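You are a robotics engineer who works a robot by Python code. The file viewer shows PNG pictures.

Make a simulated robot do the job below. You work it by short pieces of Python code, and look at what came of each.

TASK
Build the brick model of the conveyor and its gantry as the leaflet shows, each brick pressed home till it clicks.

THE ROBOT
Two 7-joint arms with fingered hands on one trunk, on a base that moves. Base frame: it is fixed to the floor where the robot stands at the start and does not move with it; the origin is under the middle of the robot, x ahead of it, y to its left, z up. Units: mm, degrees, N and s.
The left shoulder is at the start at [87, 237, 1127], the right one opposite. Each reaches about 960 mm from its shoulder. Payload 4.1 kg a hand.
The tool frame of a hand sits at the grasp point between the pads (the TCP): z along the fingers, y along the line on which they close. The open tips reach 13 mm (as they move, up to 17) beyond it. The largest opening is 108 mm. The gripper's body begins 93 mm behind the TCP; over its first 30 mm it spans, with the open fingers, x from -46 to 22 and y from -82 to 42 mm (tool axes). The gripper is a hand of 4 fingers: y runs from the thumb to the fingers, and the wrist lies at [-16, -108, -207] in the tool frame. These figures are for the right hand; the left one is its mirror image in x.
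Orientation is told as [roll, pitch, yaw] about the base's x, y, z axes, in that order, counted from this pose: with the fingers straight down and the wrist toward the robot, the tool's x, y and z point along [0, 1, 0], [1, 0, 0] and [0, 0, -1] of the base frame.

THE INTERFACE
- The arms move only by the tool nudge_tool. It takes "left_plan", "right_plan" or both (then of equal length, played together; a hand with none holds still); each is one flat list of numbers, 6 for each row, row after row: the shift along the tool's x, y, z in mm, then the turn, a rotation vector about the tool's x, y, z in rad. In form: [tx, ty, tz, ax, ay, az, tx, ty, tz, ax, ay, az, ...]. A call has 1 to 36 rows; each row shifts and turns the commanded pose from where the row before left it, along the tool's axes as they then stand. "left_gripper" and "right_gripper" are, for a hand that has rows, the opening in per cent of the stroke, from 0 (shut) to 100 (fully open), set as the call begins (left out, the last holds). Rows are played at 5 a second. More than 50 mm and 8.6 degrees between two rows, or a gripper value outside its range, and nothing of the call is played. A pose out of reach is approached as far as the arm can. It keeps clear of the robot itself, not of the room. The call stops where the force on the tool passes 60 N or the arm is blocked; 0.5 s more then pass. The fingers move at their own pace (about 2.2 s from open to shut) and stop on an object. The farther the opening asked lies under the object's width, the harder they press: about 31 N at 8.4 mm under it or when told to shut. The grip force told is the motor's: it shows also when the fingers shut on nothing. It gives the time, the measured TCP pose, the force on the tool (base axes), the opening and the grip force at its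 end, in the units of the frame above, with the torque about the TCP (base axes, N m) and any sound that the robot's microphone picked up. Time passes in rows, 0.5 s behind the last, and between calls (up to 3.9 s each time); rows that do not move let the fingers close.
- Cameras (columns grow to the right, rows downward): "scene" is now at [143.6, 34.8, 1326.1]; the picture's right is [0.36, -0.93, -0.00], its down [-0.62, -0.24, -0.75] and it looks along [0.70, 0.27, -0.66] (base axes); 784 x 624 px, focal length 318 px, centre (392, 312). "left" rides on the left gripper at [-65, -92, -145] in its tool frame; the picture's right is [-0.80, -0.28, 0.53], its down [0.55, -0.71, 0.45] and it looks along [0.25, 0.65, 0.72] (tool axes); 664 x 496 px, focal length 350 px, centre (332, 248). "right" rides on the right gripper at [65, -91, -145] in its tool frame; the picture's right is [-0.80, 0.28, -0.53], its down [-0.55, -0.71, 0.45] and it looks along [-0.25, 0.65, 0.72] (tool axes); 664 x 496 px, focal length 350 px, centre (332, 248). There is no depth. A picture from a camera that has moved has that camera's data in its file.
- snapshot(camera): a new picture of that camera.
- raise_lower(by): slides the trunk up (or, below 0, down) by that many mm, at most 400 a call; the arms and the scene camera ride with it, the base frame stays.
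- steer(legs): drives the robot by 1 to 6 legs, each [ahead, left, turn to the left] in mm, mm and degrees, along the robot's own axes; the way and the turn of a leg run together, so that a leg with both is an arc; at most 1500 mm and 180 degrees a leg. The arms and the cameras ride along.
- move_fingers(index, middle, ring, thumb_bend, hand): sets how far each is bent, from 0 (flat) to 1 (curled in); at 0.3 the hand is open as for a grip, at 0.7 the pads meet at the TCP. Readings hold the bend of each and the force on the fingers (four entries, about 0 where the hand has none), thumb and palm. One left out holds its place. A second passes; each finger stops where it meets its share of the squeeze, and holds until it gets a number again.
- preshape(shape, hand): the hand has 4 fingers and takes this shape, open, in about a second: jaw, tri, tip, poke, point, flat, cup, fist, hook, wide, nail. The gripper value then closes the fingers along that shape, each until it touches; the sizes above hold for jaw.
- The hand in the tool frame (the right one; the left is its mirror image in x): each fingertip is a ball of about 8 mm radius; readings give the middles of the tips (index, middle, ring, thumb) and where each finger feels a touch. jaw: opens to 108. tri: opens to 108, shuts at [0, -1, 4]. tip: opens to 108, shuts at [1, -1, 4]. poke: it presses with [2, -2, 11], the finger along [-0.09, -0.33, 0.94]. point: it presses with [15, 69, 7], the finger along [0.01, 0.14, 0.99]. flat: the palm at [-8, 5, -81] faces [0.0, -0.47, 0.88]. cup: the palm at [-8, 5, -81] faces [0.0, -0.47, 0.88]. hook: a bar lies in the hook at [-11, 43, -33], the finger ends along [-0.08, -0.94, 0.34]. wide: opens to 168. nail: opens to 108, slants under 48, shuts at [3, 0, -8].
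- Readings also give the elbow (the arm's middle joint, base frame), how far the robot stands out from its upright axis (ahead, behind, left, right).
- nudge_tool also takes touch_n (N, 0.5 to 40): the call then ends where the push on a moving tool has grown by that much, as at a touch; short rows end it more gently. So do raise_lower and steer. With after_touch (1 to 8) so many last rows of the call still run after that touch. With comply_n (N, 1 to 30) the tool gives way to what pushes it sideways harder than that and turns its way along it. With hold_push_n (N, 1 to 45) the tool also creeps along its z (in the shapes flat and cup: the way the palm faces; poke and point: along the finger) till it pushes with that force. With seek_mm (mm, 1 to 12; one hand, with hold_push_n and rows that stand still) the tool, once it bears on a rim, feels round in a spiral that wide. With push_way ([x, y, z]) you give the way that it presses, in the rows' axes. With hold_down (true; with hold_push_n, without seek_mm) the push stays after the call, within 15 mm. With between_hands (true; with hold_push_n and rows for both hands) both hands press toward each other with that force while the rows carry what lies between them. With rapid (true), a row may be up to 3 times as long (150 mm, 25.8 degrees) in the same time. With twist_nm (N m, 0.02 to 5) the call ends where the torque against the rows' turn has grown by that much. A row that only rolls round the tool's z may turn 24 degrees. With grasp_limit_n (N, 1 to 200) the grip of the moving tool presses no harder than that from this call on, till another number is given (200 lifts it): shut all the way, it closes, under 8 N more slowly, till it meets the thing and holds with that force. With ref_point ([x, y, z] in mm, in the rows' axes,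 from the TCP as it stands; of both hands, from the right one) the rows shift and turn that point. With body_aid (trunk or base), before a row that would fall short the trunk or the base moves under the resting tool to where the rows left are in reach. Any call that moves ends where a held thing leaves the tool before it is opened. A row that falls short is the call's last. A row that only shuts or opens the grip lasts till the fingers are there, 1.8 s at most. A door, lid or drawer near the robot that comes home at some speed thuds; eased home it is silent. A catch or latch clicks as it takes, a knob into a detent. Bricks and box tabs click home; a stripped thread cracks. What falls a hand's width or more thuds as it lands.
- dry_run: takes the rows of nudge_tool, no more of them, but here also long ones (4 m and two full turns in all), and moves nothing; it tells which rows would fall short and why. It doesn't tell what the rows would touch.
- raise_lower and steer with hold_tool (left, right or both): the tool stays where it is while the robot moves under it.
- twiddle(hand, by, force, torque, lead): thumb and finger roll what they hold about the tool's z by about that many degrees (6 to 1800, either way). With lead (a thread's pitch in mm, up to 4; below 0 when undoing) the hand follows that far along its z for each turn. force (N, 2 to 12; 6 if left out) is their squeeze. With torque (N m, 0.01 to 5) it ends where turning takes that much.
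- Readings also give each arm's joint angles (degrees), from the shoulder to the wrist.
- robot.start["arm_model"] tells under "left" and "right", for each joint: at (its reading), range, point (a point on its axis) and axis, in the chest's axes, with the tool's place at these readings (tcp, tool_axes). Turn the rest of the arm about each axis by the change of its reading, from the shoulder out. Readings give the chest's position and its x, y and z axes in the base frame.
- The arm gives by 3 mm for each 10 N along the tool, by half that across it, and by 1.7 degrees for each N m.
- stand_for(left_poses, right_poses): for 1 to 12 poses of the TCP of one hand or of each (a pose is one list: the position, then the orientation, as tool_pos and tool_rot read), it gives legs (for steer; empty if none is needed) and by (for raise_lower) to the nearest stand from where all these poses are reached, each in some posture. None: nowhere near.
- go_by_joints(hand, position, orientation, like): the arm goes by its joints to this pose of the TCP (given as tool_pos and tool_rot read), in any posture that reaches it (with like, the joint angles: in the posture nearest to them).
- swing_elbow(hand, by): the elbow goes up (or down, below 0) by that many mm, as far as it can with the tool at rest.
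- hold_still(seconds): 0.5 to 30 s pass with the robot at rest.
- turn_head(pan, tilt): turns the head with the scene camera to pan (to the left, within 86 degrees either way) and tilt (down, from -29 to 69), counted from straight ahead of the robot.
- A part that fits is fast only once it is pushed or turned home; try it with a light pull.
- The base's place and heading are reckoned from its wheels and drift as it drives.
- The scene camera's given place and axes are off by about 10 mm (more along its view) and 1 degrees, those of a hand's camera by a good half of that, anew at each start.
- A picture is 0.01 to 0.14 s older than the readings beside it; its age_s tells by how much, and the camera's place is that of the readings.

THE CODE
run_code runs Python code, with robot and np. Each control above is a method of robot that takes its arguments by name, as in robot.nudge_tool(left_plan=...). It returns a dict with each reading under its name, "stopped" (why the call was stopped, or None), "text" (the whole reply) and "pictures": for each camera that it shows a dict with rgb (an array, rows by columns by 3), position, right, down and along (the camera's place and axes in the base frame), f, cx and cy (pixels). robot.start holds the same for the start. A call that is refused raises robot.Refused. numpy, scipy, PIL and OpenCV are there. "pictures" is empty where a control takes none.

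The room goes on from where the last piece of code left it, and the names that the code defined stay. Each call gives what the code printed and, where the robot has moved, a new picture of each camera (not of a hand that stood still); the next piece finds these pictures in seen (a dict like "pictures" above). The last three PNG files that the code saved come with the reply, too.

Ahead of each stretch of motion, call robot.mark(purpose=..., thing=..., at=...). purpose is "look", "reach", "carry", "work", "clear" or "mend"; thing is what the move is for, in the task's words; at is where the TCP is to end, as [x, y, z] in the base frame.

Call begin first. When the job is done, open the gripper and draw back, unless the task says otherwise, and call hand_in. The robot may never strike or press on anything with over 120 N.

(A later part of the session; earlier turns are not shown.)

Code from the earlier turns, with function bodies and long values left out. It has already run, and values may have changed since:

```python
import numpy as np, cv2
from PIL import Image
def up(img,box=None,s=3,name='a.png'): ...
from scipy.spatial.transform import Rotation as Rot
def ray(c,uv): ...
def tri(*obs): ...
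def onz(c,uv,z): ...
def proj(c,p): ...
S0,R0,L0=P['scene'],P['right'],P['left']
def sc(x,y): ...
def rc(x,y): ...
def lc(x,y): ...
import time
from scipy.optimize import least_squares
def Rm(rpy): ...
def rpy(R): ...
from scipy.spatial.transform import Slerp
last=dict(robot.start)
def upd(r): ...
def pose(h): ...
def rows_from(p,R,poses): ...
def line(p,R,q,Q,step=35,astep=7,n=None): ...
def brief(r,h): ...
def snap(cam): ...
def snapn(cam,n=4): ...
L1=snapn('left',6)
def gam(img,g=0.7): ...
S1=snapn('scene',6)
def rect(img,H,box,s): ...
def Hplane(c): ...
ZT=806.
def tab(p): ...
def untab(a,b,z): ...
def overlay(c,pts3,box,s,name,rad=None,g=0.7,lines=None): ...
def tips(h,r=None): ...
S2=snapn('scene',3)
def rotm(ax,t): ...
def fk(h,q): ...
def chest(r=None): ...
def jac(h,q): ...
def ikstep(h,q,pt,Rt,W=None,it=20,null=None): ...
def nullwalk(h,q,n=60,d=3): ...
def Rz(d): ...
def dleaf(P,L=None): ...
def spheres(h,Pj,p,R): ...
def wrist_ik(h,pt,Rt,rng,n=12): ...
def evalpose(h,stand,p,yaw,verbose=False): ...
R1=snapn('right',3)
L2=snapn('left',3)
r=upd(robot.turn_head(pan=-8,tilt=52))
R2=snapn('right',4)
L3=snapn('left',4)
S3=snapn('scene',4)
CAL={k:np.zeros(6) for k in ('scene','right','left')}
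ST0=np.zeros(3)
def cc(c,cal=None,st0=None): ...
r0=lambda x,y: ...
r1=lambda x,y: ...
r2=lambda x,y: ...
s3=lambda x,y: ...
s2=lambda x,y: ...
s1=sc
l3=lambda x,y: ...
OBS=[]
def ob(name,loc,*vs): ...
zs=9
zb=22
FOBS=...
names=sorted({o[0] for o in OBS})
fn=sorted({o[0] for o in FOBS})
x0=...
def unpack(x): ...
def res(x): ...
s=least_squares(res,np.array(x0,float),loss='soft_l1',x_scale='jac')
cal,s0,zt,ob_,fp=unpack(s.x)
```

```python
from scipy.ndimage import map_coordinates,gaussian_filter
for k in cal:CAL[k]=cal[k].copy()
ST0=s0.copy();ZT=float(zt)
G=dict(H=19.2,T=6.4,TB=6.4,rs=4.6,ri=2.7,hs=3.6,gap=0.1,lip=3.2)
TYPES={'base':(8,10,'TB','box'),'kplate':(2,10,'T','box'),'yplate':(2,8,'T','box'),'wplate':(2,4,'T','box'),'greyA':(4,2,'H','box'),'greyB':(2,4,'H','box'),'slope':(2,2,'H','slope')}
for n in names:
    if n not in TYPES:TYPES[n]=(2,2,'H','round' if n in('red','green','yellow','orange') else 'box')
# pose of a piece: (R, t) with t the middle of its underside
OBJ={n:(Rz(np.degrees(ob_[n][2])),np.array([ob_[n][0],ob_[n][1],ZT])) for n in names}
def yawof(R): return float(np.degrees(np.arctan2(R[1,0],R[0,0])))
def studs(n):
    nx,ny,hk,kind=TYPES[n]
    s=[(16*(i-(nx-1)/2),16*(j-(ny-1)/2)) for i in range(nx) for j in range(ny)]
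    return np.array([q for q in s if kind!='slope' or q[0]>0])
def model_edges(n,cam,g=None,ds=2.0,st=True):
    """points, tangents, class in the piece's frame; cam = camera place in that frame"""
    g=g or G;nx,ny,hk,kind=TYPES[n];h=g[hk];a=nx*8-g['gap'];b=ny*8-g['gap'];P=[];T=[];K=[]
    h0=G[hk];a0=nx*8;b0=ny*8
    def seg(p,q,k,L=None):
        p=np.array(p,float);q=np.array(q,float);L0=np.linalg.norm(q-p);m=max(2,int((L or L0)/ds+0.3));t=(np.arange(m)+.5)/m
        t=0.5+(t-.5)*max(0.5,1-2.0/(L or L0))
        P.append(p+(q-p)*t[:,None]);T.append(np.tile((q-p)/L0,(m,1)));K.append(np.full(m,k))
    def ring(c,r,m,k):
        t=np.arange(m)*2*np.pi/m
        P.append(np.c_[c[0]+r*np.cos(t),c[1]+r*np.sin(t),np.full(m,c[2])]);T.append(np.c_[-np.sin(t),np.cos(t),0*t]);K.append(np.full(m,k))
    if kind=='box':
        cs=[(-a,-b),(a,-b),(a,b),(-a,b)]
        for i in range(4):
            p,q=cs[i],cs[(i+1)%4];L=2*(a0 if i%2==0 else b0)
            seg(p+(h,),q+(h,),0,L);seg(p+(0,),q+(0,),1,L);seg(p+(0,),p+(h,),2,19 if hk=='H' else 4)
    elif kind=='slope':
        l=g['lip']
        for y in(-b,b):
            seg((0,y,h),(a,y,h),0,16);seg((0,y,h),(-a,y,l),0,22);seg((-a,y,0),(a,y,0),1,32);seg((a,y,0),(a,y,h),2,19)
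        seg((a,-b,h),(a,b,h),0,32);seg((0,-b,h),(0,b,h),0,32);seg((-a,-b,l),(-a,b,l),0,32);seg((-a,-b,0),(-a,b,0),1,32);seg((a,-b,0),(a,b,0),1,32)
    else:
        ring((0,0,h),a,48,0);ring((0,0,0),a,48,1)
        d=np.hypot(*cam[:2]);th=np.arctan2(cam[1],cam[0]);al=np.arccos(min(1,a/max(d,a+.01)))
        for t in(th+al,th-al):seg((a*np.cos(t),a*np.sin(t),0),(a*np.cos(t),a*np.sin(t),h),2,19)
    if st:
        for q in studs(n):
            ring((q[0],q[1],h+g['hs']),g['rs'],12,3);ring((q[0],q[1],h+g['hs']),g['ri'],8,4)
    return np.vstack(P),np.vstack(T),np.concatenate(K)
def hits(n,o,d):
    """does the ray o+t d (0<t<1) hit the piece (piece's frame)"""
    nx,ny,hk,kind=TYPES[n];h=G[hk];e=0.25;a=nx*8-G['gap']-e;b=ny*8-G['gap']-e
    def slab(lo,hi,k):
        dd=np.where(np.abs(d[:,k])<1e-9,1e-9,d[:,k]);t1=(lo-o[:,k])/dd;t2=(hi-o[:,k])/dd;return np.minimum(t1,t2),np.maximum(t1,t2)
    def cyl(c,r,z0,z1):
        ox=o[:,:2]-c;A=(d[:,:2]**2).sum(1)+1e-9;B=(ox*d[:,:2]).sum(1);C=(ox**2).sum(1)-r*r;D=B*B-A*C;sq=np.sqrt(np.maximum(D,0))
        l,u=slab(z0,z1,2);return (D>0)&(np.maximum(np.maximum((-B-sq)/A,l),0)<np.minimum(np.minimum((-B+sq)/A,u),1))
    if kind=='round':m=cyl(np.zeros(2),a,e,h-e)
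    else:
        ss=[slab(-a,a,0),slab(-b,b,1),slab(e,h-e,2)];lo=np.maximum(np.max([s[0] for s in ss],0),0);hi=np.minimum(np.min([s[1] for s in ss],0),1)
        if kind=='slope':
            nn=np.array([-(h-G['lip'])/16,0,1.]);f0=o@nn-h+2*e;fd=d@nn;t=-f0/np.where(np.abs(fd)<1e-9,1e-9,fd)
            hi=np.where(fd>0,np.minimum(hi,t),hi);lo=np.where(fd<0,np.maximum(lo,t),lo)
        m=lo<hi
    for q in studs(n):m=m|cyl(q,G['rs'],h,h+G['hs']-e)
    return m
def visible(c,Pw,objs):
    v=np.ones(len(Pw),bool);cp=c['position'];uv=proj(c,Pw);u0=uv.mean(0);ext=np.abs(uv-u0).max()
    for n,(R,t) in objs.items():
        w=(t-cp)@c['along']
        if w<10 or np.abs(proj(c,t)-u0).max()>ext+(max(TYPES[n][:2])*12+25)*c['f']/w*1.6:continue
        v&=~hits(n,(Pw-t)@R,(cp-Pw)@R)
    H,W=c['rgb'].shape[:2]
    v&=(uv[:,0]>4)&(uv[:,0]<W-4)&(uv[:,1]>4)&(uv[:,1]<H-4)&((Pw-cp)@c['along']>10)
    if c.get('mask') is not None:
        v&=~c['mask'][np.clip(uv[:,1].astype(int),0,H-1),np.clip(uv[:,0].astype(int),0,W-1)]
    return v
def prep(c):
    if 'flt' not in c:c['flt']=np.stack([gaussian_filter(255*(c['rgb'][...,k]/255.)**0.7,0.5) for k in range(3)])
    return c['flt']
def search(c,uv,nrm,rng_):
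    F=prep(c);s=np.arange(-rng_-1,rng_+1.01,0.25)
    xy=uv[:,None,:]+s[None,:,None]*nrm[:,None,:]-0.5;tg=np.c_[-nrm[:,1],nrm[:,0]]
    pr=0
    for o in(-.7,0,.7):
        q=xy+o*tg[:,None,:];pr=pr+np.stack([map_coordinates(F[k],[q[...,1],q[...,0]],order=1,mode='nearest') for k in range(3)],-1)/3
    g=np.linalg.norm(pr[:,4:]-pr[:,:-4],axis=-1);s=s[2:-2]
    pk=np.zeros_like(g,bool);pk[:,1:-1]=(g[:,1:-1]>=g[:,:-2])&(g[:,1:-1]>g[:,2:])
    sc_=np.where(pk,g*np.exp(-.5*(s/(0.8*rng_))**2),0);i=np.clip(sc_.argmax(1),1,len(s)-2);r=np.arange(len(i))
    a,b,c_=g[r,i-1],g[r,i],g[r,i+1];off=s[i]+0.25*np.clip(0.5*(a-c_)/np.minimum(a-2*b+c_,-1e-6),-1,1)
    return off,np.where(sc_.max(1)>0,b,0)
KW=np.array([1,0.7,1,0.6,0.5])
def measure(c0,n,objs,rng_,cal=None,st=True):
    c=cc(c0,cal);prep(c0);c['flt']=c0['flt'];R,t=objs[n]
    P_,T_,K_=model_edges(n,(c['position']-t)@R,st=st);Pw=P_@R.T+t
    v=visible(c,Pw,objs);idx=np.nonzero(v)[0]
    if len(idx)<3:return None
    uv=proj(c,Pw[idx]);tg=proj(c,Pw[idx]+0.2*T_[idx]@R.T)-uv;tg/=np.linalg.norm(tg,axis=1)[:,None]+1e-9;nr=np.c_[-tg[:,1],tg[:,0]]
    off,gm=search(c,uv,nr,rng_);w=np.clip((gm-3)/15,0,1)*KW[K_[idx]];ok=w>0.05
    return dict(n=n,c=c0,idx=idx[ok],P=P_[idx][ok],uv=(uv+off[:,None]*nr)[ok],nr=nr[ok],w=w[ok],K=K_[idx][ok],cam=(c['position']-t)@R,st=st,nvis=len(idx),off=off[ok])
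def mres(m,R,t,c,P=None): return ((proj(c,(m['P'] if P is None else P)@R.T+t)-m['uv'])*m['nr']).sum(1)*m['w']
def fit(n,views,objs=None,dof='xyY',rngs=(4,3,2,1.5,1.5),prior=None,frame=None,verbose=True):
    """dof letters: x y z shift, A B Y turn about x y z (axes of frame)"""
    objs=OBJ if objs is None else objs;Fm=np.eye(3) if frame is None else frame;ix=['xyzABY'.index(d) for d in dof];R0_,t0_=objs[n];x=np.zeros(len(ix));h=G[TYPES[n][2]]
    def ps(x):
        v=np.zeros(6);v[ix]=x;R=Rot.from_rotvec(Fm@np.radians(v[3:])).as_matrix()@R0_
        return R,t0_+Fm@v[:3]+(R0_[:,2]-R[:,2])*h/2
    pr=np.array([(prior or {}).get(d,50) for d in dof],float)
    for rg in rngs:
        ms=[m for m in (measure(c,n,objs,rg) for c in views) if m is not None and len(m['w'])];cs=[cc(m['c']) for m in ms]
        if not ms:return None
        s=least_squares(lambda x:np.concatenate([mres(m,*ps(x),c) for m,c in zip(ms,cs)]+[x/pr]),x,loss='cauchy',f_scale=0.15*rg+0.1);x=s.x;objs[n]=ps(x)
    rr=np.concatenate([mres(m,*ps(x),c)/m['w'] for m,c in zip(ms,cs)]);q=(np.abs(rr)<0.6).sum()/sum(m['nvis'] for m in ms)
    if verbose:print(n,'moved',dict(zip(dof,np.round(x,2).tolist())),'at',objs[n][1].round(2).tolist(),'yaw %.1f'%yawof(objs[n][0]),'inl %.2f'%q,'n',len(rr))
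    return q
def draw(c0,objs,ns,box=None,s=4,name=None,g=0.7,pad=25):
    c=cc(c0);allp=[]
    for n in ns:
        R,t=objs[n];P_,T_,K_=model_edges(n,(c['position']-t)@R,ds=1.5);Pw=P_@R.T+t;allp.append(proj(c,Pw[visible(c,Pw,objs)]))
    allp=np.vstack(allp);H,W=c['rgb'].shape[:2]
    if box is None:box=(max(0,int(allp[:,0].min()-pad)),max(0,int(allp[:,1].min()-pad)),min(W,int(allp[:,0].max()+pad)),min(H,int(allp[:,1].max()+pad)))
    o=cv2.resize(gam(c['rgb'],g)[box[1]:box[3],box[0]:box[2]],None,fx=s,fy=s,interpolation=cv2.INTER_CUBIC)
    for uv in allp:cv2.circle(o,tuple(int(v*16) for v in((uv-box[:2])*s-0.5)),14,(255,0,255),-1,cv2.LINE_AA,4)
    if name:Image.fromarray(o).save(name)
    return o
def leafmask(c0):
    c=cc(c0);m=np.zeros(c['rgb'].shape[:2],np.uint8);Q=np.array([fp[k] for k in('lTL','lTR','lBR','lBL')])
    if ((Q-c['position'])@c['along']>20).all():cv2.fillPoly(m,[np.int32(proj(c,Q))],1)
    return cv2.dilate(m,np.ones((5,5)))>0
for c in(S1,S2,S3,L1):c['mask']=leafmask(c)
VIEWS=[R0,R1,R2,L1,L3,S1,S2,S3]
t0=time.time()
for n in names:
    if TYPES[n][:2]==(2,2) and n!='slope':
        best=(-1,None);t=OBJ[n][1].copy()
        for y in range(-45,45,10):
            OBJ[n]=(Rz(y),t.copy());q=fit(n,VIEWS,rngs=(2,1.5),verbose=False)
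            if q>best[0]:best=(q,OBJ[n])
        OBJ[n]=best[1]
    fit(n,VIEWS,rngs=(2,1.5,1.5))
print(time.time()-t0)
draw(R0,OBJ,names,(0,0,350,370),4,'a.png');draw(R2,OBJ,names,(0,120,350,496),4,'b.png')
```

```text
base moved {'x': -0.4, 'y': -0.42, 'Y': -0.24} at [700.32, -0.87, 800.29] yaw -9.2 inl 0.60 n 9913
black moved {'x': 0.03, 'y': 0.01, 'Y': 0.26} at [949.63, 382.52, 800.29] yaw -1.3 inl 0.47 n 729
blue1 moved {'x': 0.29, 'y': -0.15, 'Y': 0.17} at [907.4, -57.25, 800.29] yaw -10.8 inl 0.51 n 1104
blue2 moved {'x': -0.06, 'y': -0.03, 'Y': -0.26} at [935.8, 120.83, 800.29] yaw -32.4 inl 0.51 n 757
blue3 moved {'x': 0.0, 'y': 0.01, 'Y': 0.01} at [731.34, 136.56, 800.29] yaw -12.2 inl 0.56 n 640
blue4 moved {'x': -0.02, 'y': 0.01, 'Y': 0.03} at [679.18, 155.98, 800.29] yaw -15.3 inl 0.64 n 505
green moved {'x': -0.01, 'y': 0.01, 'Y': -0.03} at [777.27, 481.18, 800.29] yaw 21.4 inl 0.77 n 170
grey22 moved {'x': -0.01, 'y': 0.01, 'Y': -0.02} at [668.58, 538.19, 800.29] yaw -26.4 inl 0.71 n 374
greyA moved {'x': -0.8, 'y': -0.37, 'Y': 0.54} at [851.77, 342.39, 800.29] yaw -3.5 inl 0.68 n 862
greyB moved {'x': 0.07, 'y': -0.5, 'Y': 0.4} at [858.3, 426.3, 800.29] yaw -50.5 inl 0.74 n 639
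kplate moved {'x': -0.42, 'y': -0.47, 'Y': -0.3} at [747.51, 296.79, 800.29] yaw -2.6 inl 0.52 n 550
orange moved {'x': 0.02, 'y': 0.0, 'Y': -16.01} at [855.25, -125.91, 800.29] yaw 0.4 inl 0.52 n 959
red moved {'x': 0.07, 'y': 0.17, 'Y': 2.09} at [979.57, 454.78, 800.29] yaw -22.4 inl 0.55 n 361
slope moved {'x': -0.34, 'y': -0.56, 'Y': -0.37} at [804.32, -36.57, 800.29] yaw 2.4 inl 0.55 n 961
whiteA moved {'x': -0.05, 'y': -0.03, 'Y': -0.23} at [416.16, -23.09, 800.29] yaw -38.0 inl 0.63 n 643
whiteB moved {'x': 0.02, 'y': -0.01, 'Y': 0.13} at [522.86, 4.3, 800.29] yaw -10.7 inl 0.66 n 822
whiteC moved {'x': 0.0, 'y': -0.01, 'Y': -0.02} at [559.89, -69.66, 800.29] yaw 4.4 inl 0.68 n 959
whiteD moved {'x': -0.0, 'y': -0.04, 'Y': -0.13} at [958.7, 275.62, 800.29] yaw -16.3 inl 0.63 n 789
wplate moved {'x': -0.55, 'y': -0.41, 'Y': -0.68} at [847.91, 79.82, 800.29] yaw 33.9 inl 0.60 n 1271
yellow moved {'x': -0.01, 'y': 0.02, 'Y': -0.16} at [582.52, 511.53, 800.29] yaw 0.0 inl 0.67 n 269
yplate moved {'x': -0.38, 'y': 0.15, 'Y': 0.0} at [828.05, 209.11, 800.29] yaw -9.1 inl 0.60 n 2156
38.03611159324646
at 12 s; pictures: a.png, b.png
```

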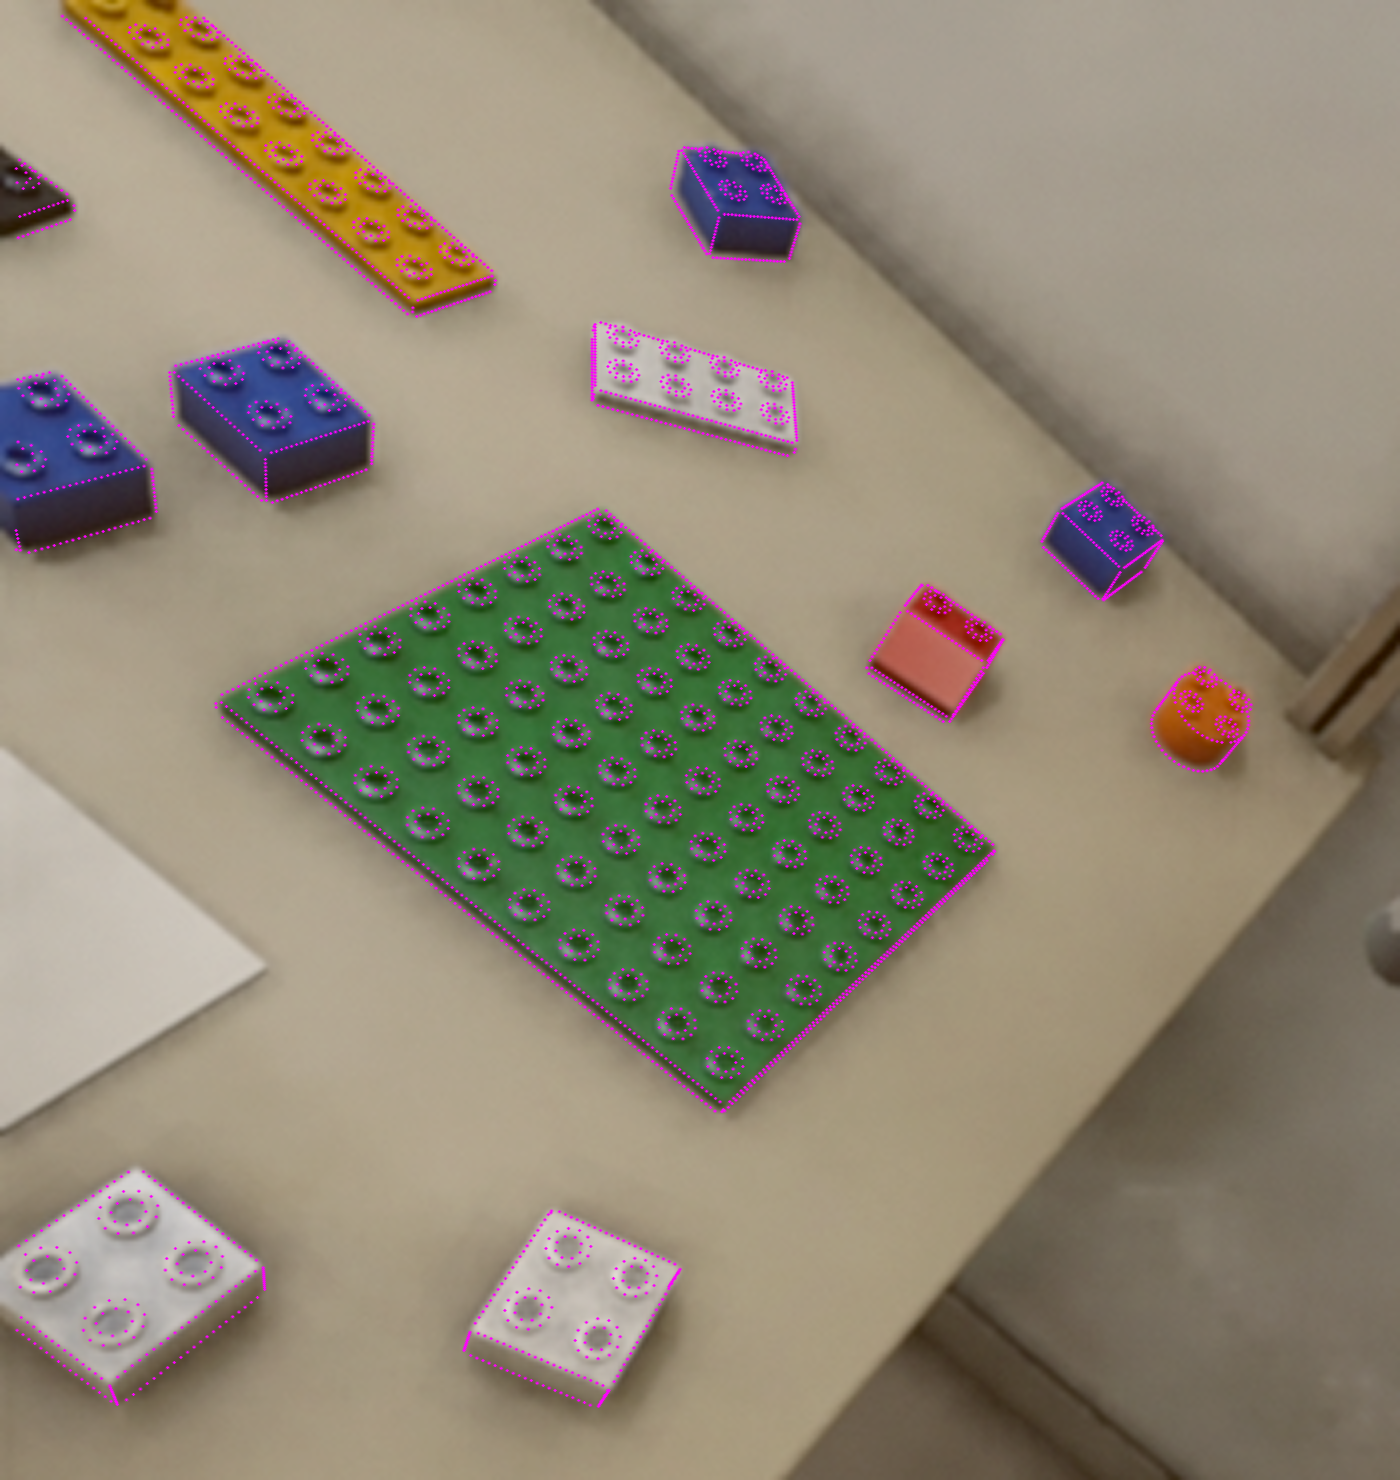

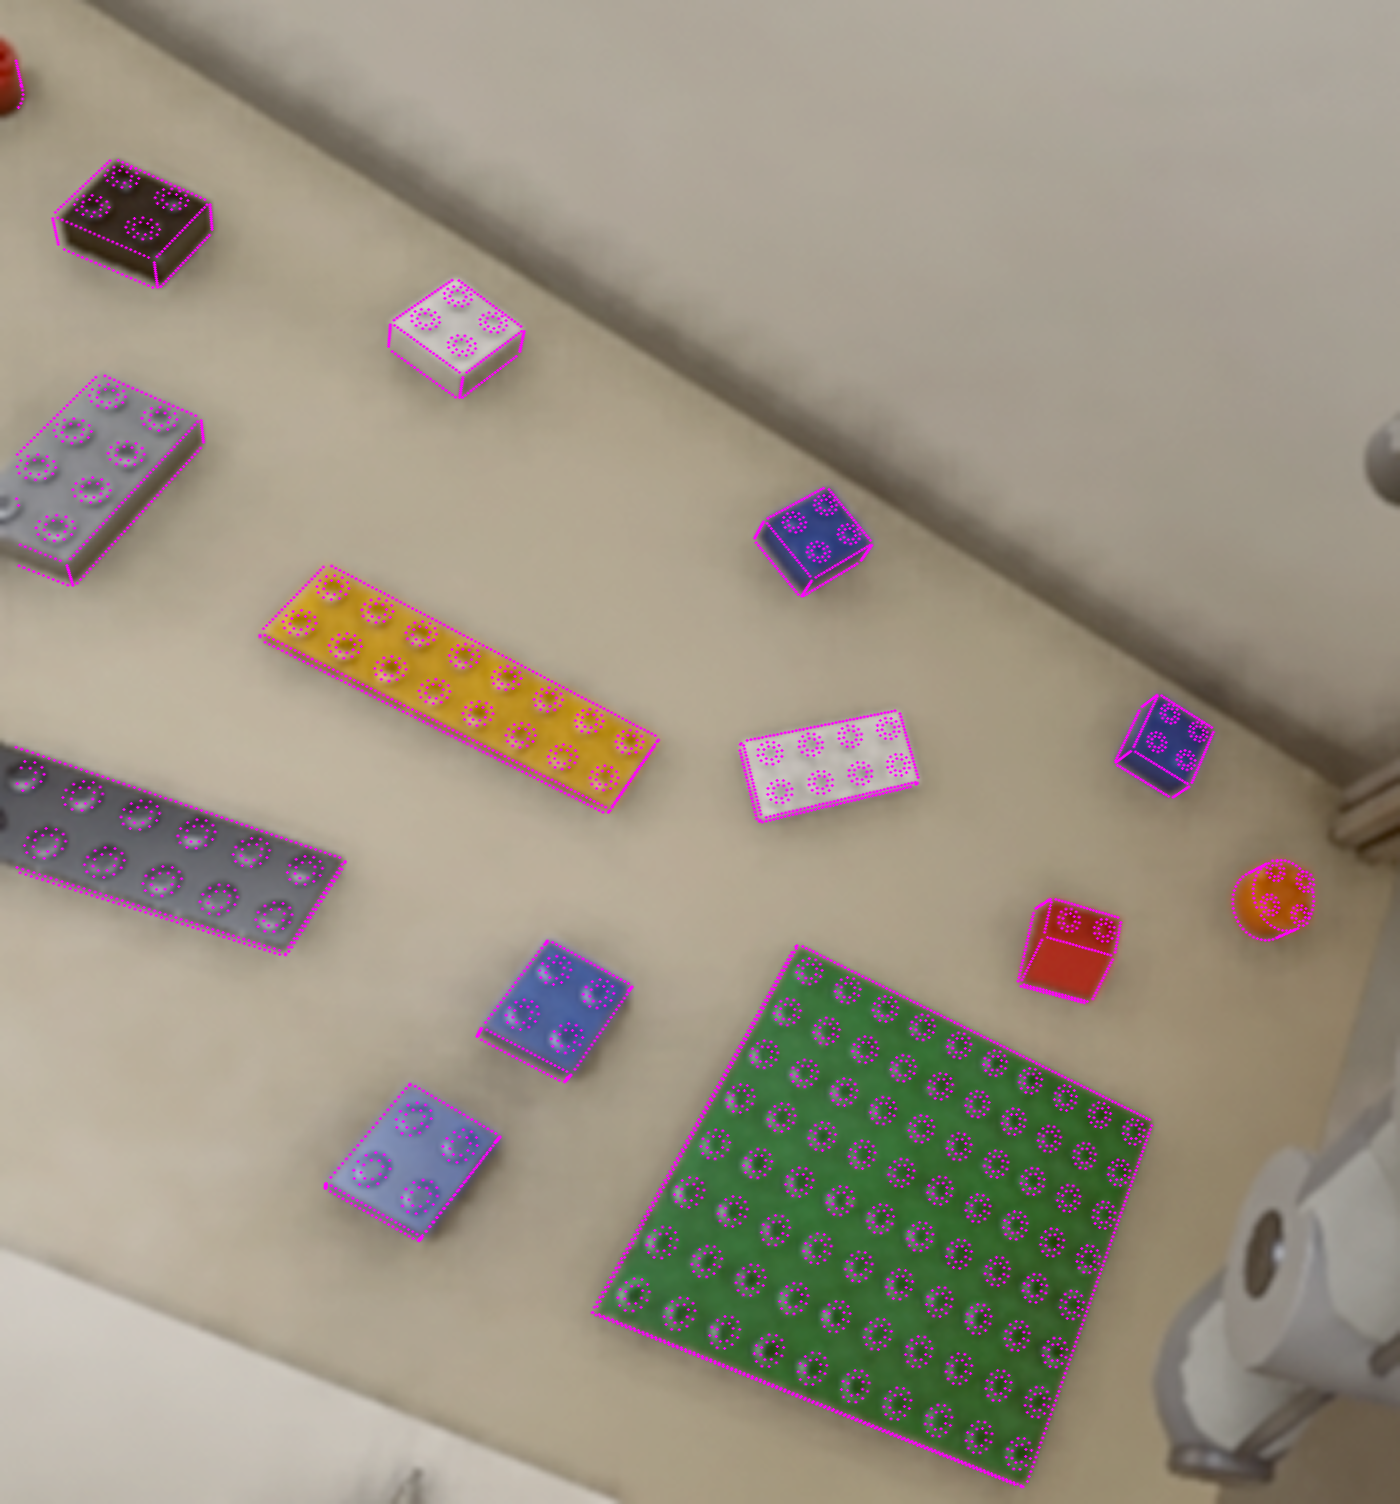

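```python
c=cc(R2)
e1=onz(c,r2(200,85),ZT);e2=onz(c,r2(1300,775),ZT);print('back edge',e1,e2)
c=cc(S3)
print('back edge S3',onz(c,s3(0,153),ZT),onz(c,s3(1050,72),ZT),'corner',onz(c,s3(1135,92),ZT),'post',onz(c,s3(1065,85),ZT),onz(c,s3(1088,95),ZT),onz(c,s3(1112,90),ZT))
print('wall foot',onz(c,(540,377),0),onz(c,(630,367),0),onz(cc(S2),(560,308),0),onz(cc(S2),(728,405),0),onz(cc(R1),r1(800,850),0))
# table frame anew
c_fr=fp['tFR'].copy();c_fr[2]=ZT
eb=(e1-e2);eb/=np.linalg.norm(eb);ea=np.array([eb[1],-eb[0],0]);print(np.degrees(np.arctan2(ea[1],ea[0])))
for q in (e1,e2,onz(c,s3(1135,92),ZT),onz(c,s3(1088,95),ZT),onz(c,(540,377),0),onz(c,(630,367),0),onz(cc(S2),(560,308),0),onz(cc(R1),r1(800,850),0)):print(tab(q))
for n in names:print(n,tab(OBJ[n][1]))
for k in fp:print(k,tab(fp[k]))
u=fp['lTL']-fp['lTR'];u/=np.linalg.norm(u);v=fp['lTR']-fp['lBR'];v-=u*(v@u);hL=np.linalg.norm(v);v/=hL
LEAF=dict(o=fp['lBR'].copy(),u=u,v=v,w=420,h=hL)
WALL=590.
def clear(h,q):
    cp,cR=chest();p,R,Pj,_=fk(h,q);S,r=spheres(h,Pj@cR.T+cp,cR@p+cp,cR@R)
    dl=dleaf(S)-r;dw=WALL-(S-c_fr)@ea-r
    return dl.min(),int(dl.argmin()),dw.min(),cR@p+cp,cR@Pj[3]+cp
def ikw(h,q,p,R,**k):
    cp,cR=chest();return ikstep(h,q,cR.T@(np.asarray(p)-cp),cR.T@R,**k)
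q0=np.array(last['right_joint angles'])
tgt=np.array([700,90,1130.]);Rt=Rm([0,0,78])
q1,ok=ikw('right',[70,65,-70,110,100,-40,-50],tgt,Rt,it=60);print(q1,ok)
for qq in nullwalk('right',q1,n=8,d=12):print(qq,clear('right',qq))
for t in np.linspace(0,1,11):print(round(t,1),clear('right',q0+(q1-q0)*t))
```

```text
back edge [1025.4  403.   800.3] [ 924.8 -134.   800.3]
back edge S3 [1067.5  615.6  800.3] [ 926.9 -145.4  800.3] corner [ 888.7 -198.8  800.3] post [ 910.8 -150.4  800.3] [ 896.2 -162.6  800.3] [ 895.7 -182.8  800.3]
wall foot [ 828.2 -717.6    0. ] [  735.4 -1222.2     0. ] [ 906.6 -481.8    0. ] [  741.7 -1180.1     0. ] [ 885.  -514.9    0. ]
-10.599290407324322
[571.6 614.  800.3]
[571.6  67.6 800.3]
[548.   -2.7 800.3]
[548.7  34.2 800.3]
[ 583.9 -523.8    0. ]
[  585.5 -1036.8     0. ]
[ 617.6 -277.6    0. ]
[ 602.5 -314.1    0. ]
base [326.4 157.2 800.3]
black [500.9 579.9 800.3]
blue1 [540.3 139.9 800.3]
blue2 [535.5 320.1 800.3]
blue3 [331.6 298.  800.3]
blue4 [276.8 307.5 800.3]
green [313.3 645.2 800.3]
grey22 [196.  681.2 800.3]
greyA [412.1 522.4 800.3]
greyB [403.1 606.1 800.3]
kplate [318.  458.4 800.3]
orange [501.7  62.8 800.3]
red [517.1 656.4 800.3]
slope [435.2 141.2 800.3]
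whiteA [ 51.2  83.1 800.3]
whiteB [151.  129.6 800.3]
whiteC [201.   63.7 800.3]
whiteD [529.5 476.5 800.3]
wplate [456.6 263.6 800.3]
yellow [116.3 639.2 800.3]
yplate [413.3 387.1 800.3]
foot [219.6 173.4 801.6]
lBL [ 29.9 591.4 806.5]
lBR [ 29.7 172.9 804. ]
lTL [ 179.2  592.5 1067.4]
lTR [ 178.5  173.5 1065.1]
tFR [  0.    0.  801.6]
[ 77.9  70.2 -70.1 121.7 111.3 -52.4 -26.5] True
[  42.7   36.6  -13.5  121.    87.6 -102.4  -18.7] (np.float64(133.21614678620318), 6, np.float64(212.21388504937562), array([ 700.,   90., 1130.]), array([ 465.6, -152.4, 1116. ]))
[ 44.6  43.  -19.  121.2  90.8 -94.8 -18.6] (np.float64(148.70023409637753), 19, np.float64(212.21566030633392), array([ 700.,   90., 1130.]), array([ 457.9, -181.2, 1145.3]))
[ 47.2  49.  -25.1 121.3  93.9 -87.4 -18.9] (np.float64(148.69977210393623), 19, np.float64(212.21705671391516), array([ 700.,   90., 1130.]), array([ 451.3, -204.9, 1177.8]))
[ 50.7  54.5 -31.6 121.4  96.9 -80.4 -19.4] (np.float64(148.70003135756832), 19, np.float64(212.21746262243414), array([ 700.,   90., 1130.]), array([ 445.9, -223.1, 1212.1]))
[ 55.   59.2 -38.6 121.6  99.8 -73.8 -20.3] (np.float64(148.70073987968567), 19, np.float64(212.21681205862131), array([ 700.,   90., 1130.]), array([ 441.7, -235.8, 1246.8]))
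[ 60.   63.1 -46.  121.7 102.6 -67.7 -21.5] (np.float64(148.7015096254557), 19, np.float64(212.21563578250164), array([ 700.,   90., 1130.]), array([ 438.8, -243.7, 1280.5]))
[ 65.6  66.3 -53.9 121.7 105.4 -62.1 -22.9] (np.float64(148.70208853866617), 19, np.float64(212.21460116343275), array([ 700.,   90., 1130.]), array([ 437.1, -247.3, 1312.6]))
[ 71.6  68.6 -61.9 121.8 108.3 -57.1 -24.6] (np.float64(148.7024787763365), 19, np.float64(212.21410973469574), array([ 700.,   90., 1130.]), array([ 436.3, -247.5, 1342.8]))
[ 77.9  70.2 -70.1 121.7 111.3 -52.4 -26.5] (np.float64(148.7067276873463), 19, np.float64(212.20719692352014), array([ 700.,   90., 1130.]), array([ 436.3, -244.8, 1371.1]))
[ 84.4  71.  -78.3 121.5 114.5 -48.1 -28.7] (np.float64(148.70244028751108), 19, np.float64(212.21506369818826), array([ 700.,   90., 1130.]), array([ 437.1, -239.8, 1397.8]))
[ 90.9  71.2 -86.3 121.3 118.1 -44.2 -31.4] (np.float64(148.7024446339618), 19, np.float64(212.21597382483014), array([ 700.,   90., 1130.]), array([ 438.5, -232.7, 1423.2]))
[ 97.2  70.8 -94.2 120.8 122.3 -40.5 -34.6] (np.float64(148.70259050133004), 19, np.float64(212.21754505453833), array([ 700.,   90., 1130.]), array([ 440.6, -223.4, 1447.4]))
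[ 103.2   69.8 -101.6  120.2  127.2  -37.2  -38.5] (np.float64(148.7031227324643), 19, np.float64(212.21946455673935), array([ 700.,   90., 1130.]), array([ 443.3, -212.2, 1470.4]))
[ 108.7   68.2 -108.3  119.4  133.   -34.3  -43.2] (np.float64(148.7046539144908), 19, np.float64(212.22094724621638), array([ 700.,   90., 1130.]), array([ 446.6, -199.3, 1491.9]))
[ 113.4   66.3 -114.3  118.3  139.5  -32.   -48.6] (np.float64(148.70728380585226), 19, np.float64(212.22119140109174), array([ 700.,   90., 1130.]), array([ 450.4, -185. , 1511.5]))
[ 117.5   64.1 -119.5  117.   146.7  -30.3  -54.7] (np.float64(148.70935919526232), 19, np.float64(212.2203372329186), array([ 700.,   90., 1130.]), array([ 454.5, -170. , 1528.7]))
[ 120.8   61.8 -124.1  115.6  154.4  -29.3  -61.3] (np.float64(148.70964218717006), 19, np.float64(212.21927355422088), array([ 700.,   90., 1130.]), array([ 458.8, -154.6, 1543.7]))
0.0 (np.float64(218.1337395121938), 18, np.float64(229.50261800194215), array([ 693.6,   76.2, 1227.3]), array([ 472.4, -222.4, 1356.7]))
0.1 (np.float64(185.72580441951376), 19, np.float64(293.70773982362783), array([ 628. ,  165.2, 1234.9]), array([ 469.2, -224.7, 1358.3]))
0.2 (np.float64(202.38576848868428), 19, np.float64(336.1578419145572), array([ 570.5,  235.8, 1292.8]), array([ 465.9, -226.9, 1359.9]))
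0.3 (np.float64(265.6356733331222), 19, np.float64(334.85594041214927), array([ 552.5,  276.5, 1384.3]), array([ 462.5, -229.2, 1361.4]))
0.4 (np.float64(302.44310189015835), 2, np.float64(290.8242878642003), array([ 589.7,  283.3, 1474.4]), array([ 459. , -231.4, 1362.9]))
0.5 (np.float64(303.98750672635657), 2, np.float64(237.22475797071286), array([ 672.7,  260.3, 1524.6]), array([ 455.4, -233.7, 1364.4]))
0.6 (np.float64(305.54375312386435), 2, np.float64(204.1218111843168), array([ 770.5,  217.7, 1510.4]), array([ 451.8, -235.9, 1365.8]))
0.7 (np.float64(307.1125414582243), 2, np.float64(170.07034396086095), array([ 842.7,  169.4, 1432. ]), array([ 448. , -238.2, 1367.2]))
0.8 (np.float64(264.12690865908456), 17, np.float64(146.40270306926686), array([ 857.6,  128. , 1315.4]), array([ 444.2, -240.4, 1368.5]))
0.9 (np.float64(216.0811758976554), 17, np.float64(168.82805003418503), array([ 804.8,  101.5, 1201.7]), array([ 440.3, -242.6, 1369.8]))
1.0 (np.float64(148.7067276873463), 19, np.float64(212.20719692352014), array([ 700.,   90., 1130.]), array([ 436.3, -244.8, 1371.1]))
at 12 s; pictures: none, as the robot has not moved
```

```python
tgt=np.array([680,110,1160.]);Rt=Rm([0,0,78])
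q1,ok=ikw('right',[78,70,-70,120,110,-52,-26],tgt,Rt,it=60);print(q1,ok)
robot.mark(purpose='reach',thing='blue 2x2 brick (step 2)',at=tgt.tolist())
try:
    r=upd(robot.go_by_joints(hand='right',position=tgt.tolist(),orientation=[0,0,78],like=[float(x) for x in q1]))
    print(r['text'])
except robot.Refused as e: print('refused',e)
```

```text
[ 80.9  71.2 -68.7 126.2 111.6 -52.7 -20.8] True
clock: 17.1
left_tool_pos: [774.4, 727.3, 1207.4]
left_tool_rot: [-0.1, 0.1, -10.6]
left_wrist_force: [-0.4, 1.2, 0.6]
left_ft_torque: [0.04, -0.05, -0.02]
left_grip_width: 107.9
left_finger_force: 0.1
left_shape: jaw
left_bend: [0.3, 0.3, 0.3, 0.3]
left_finger forces: [0.0, 0.0, 0.1, 0.1, 0.0, 0.1]
left_fingertips: [[-8.3, 61.7, 3.7], [9.9, 62.3, 3.8], [27.9, 62.2, -0.1], [7.2, -61.0, 2.1]]
left_joint angles: [38.3, 119.6, -46.5, 108.5, -71.3, 40.8, -170.9]
left_elbow: [364.6, 889.5, 1479.1]
right_tool_pos: [679.1, 109.3, 1159.9]
right_tool_rot: [0.0, 0.1, 78.0]
right_wrist_force: [0.3, 0.4, -0.9]
right_ft_torque: [-0.01, 0.02, 0.0]
right_grip_width: 107.7
right_finger_force: 0.1
right_shape: jaw
right_bend: [0.3, 0.3, 0.3, 0.3]
right_finger forces: [0.0, 0.0, 0.1, 0.0, 0.0, 0.0]
right_fingertips: [[9.3, 60.8, 4.5], [-10.3, 62.6, 4.1], [-28.4, 62.1, -0.5], [-6.6, -61.5, 1.7]]
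right_joint angles: [79.1, 71.5, -65.8, 127.1, 110.8, -54.3, -19.6]
right_elbow: [429.9, -246.7, 1380.1]
trunk travel left (down, up): [-815.0, 125.0]
robot x, y, heading: [197.7, 337.0, -10.6]
stands out: [576.0, 289.0, 663.0, 593.0]
chest position: [201.3, 331.2, 1307.1]
chest axes: [[0.9828, -0.1846, -0.0031], [0.1846, 0.9828, -0.001], [0.0032, 0.0004, 1.0]]
head pan, tilt: [-7.9, 52.1]
at 17 s; pictures: scene, right
```

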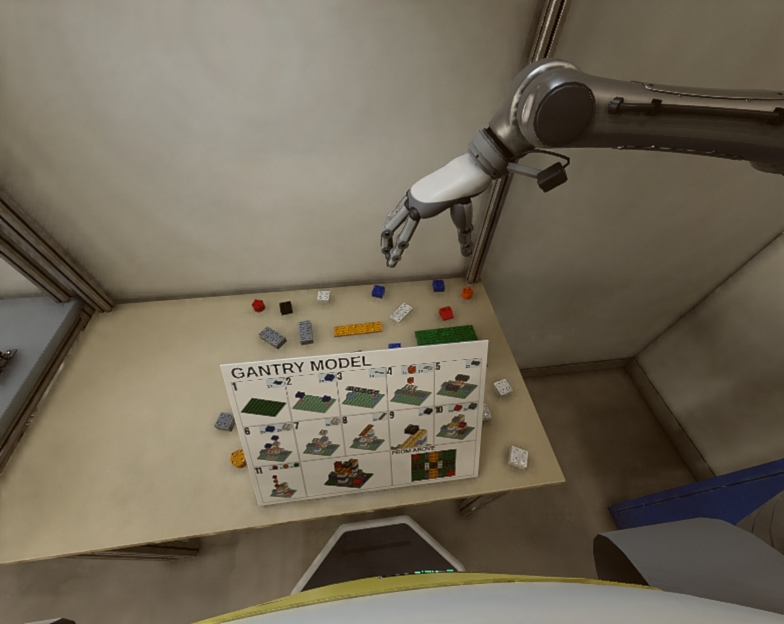

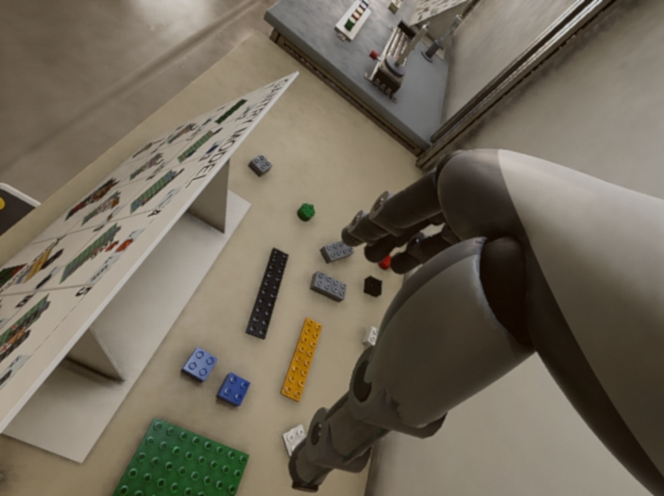

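```python
def pic(h,n=3):
    c=snapn(h,n);c['cam']=h;c['stand']=1;c['tool']=pose(h) if h!='scene' else None
    if h!='scene':c['w']=last[h+'_grip_width'];c['shape']=last[h+'_shape'];c['tips']=np.array(last[h+'_fingertips'])
    return c
def path(p,R,wps,step=40,astep=7.5,blend=30,ease=True):
    """rows through waypoints with rounded corners"""
    Ps=[np.array(p,float)]+[np.array(w[0],float) for w in wps];Rs=[R]+[w[1] for w in wps]
    L=[max(np.linalg.norm(Ps[i+1]-Ps[i]),np.degrees(Rot.from_matrix(Rs[i].T@Rs[i+1]).magnitude())*step/astep,1e-3) for i in range(len(wps))]
    s=np.r_[0,np.cumsum(L)];sl=Slerp(s,Rot.from_matrix(Rs));Ps=np.array(Ps)
    lin=lambda t:np.array([np.interp(t,s,Ps[:,k]) for k in range(3)])
    def at(t):
        for i in range(1,len(s)-1):
            b=min(blend,L[i-1]/2,L[i]/2)
            if abs(t-s[i])<b:
                u=(t-s[i]+b)/(2*b);return (1-u)**2*lin(s[i]-b)+2*u*(1-u)*Ps[i]+u*u*lin(s[i]+b)
        return lin(t)
    n=max(1,int(np.ceil(s[-1]/step+(1 if ease and s[-1]>step*.6 else 0))));w=np.ones(n)
    if ease and n>=3:w[0]=w[-1]=0.5
    ts=np.minimum(np.cumsum(w)/w.sum()*s[-1],s[-1])
    return [(at(t),sl(t).as_matrix()) for t in ts]
def simulate(h,poses):
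    q=np.array(last[h+'_joint angles'],float);p0,R0_=pose(h);out=[]
    for p,R in poses:
        for pp,RR in line(p0,R0_,p,R,n=2):q,ok=ikw(h,q,pp,RR)
        p0,R0_=p,R;out.append((ok,)+clear(h,q)+(q,))
    return out
def check(h,poses,show=True):
    o=simulate(h,poses);i=int(np.argmin([x[1] for x in o]))
    d=robot.dry_run(**{h+'_plan':rows_from(*pose(h),poses)})
    short=d.get(h+' hand would fall short')
    if show:print('rows',len(poses),'ik',all(x[0] for x in o),'leaf %.0f (row %d, part %d) wall %.0f'%(o[i][1],i,o[i][2],min(x[3] for x in o)),'end elbow',o[-1][5].round(),'q',o[-1][6].round(),'| short:',short)
    return o[i][1],min(x[3] for x in o),short
def run(h,poses,grip=None,**kw):
    a={h+'_plan':rows_from(*pose(h),poses)}
    if grip is not None:a[h+'_gripper']=float(grip)
    r=upd(robot.nudge_tool(**a,**kw));brief(r,h);extra(r);return r
KNOWN=set(robot.start.keys())
def extra(r):
    e={k:v for k,v in r.items() if k not in KNOWN and 'joints allow' not in k}
    if e:print('   extra:',e)
def move(h,wps,grip=None,minleaf=12,minwall=8,step=40,blend=30,**kw):
    poses=path(*pose(h),wps,step=step,blend=blend)
    l,w,s=check(h,poses)
    if l<minleaf or w<minwall or (s and 'no' != str(s)[:2]):raise Exception('not moved: %s %s %s'%(l,w,s))
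    r=run(h,poses,grip,**kw);print('   real clear',np.round(clear(h,last[h+'_joint angles'])[:3]),'elbow',last[h+'_elbow'],'q',last[h+'_joint angles']);return r
def mark(purpose,thing,at):robot.mark(purpose=purpose,thing=thing,at=[round(float(x),1) for x in at])
R3=pic('right')
R_,t_=OBJ['blue3'];Rg=Rm([0,0,yawof(R_)+90]);tg=t_+[0,0,85]
print(check('right',path(*pose('right'),[(tg,Rg)])))
mark('reach','blue 2x2 brick (step 2)',tg)
r=upd(robot.preshape(shape='tri',hand='right'));print(r['right_fingertips'],r['right_bend'],r['right_grip_width'])
```

```text
rows 9 ik True leaf 52 (row 6, part 17) wall 190 end elbow [ 490. -192. 1216.] q [ 60.  50. -81. 106.  87. -39. -28.] | short: None
(np.float64(51.909719021021175), np.float64(190.28868911024097), None)
[[10.0, 60.3, 4.1], [-10.3, 62.6, 4.1], [-26.7, -8.0, -57.0], [-6.6, -61.5, 1.7]] [0.3, 0.3, 0.93, 0.31] 105.5
at 18 s; pictures: scene
```

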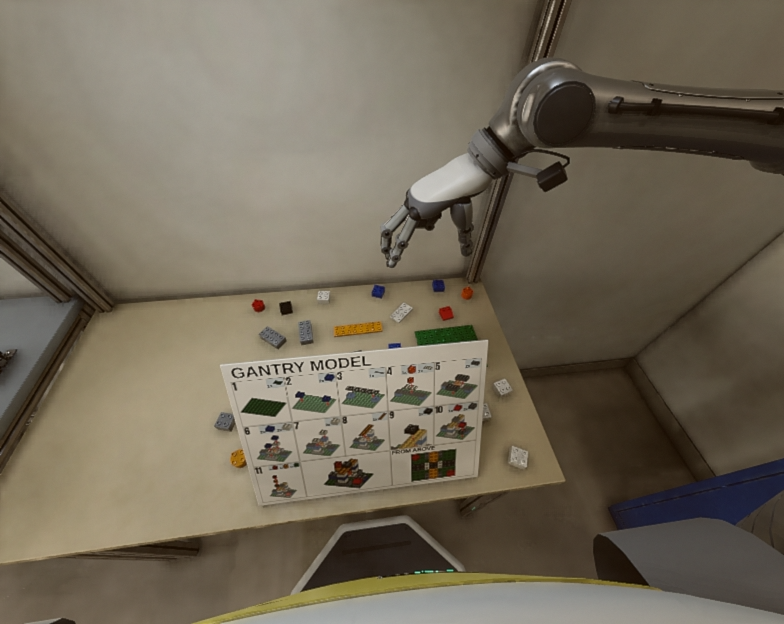

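```python
r=move('right',[(tg,Rg)],grip=48)
print(r['right_fingertips'],r['right_bend'])
R4=pic('right')
draw(R4,OBJ,['blue3','blue4','base','kplate','yplate'],(0,0,664,496),2,'a.png')
```

```text
rows 9 ik True leaf 52 (row 6, part 17) wall 190 end elbow [ 490. -192. 1216.] q [ 60.  50. -81. 106.  87. -39. -28.] | short: None
t 20.3 stop: None | right pos [731.5, 135.0, 883.1] rot [0.1, 0.2, 78.0] F [0.6, 0.0, -0.2] T [-0.03, 0.01, 0.01] w 51.3 gf 0.2
   real clear [ 61.  17. 192.] elbow [490.2, -194.2, 1212.5] q [59.5, 50.7, -80.1, 106.9, 86.5, -39.5, -28.2]
[[9.3, 32.6, 3.9], [-10.1, 33.6, 3.8], [-27.0, -7.4, -59.8], [-2.7, -34.4, 2.8]] [0.51, 0.51, 0.95, 0.52]
at 20 s; pictures: scene, right, a.png
```

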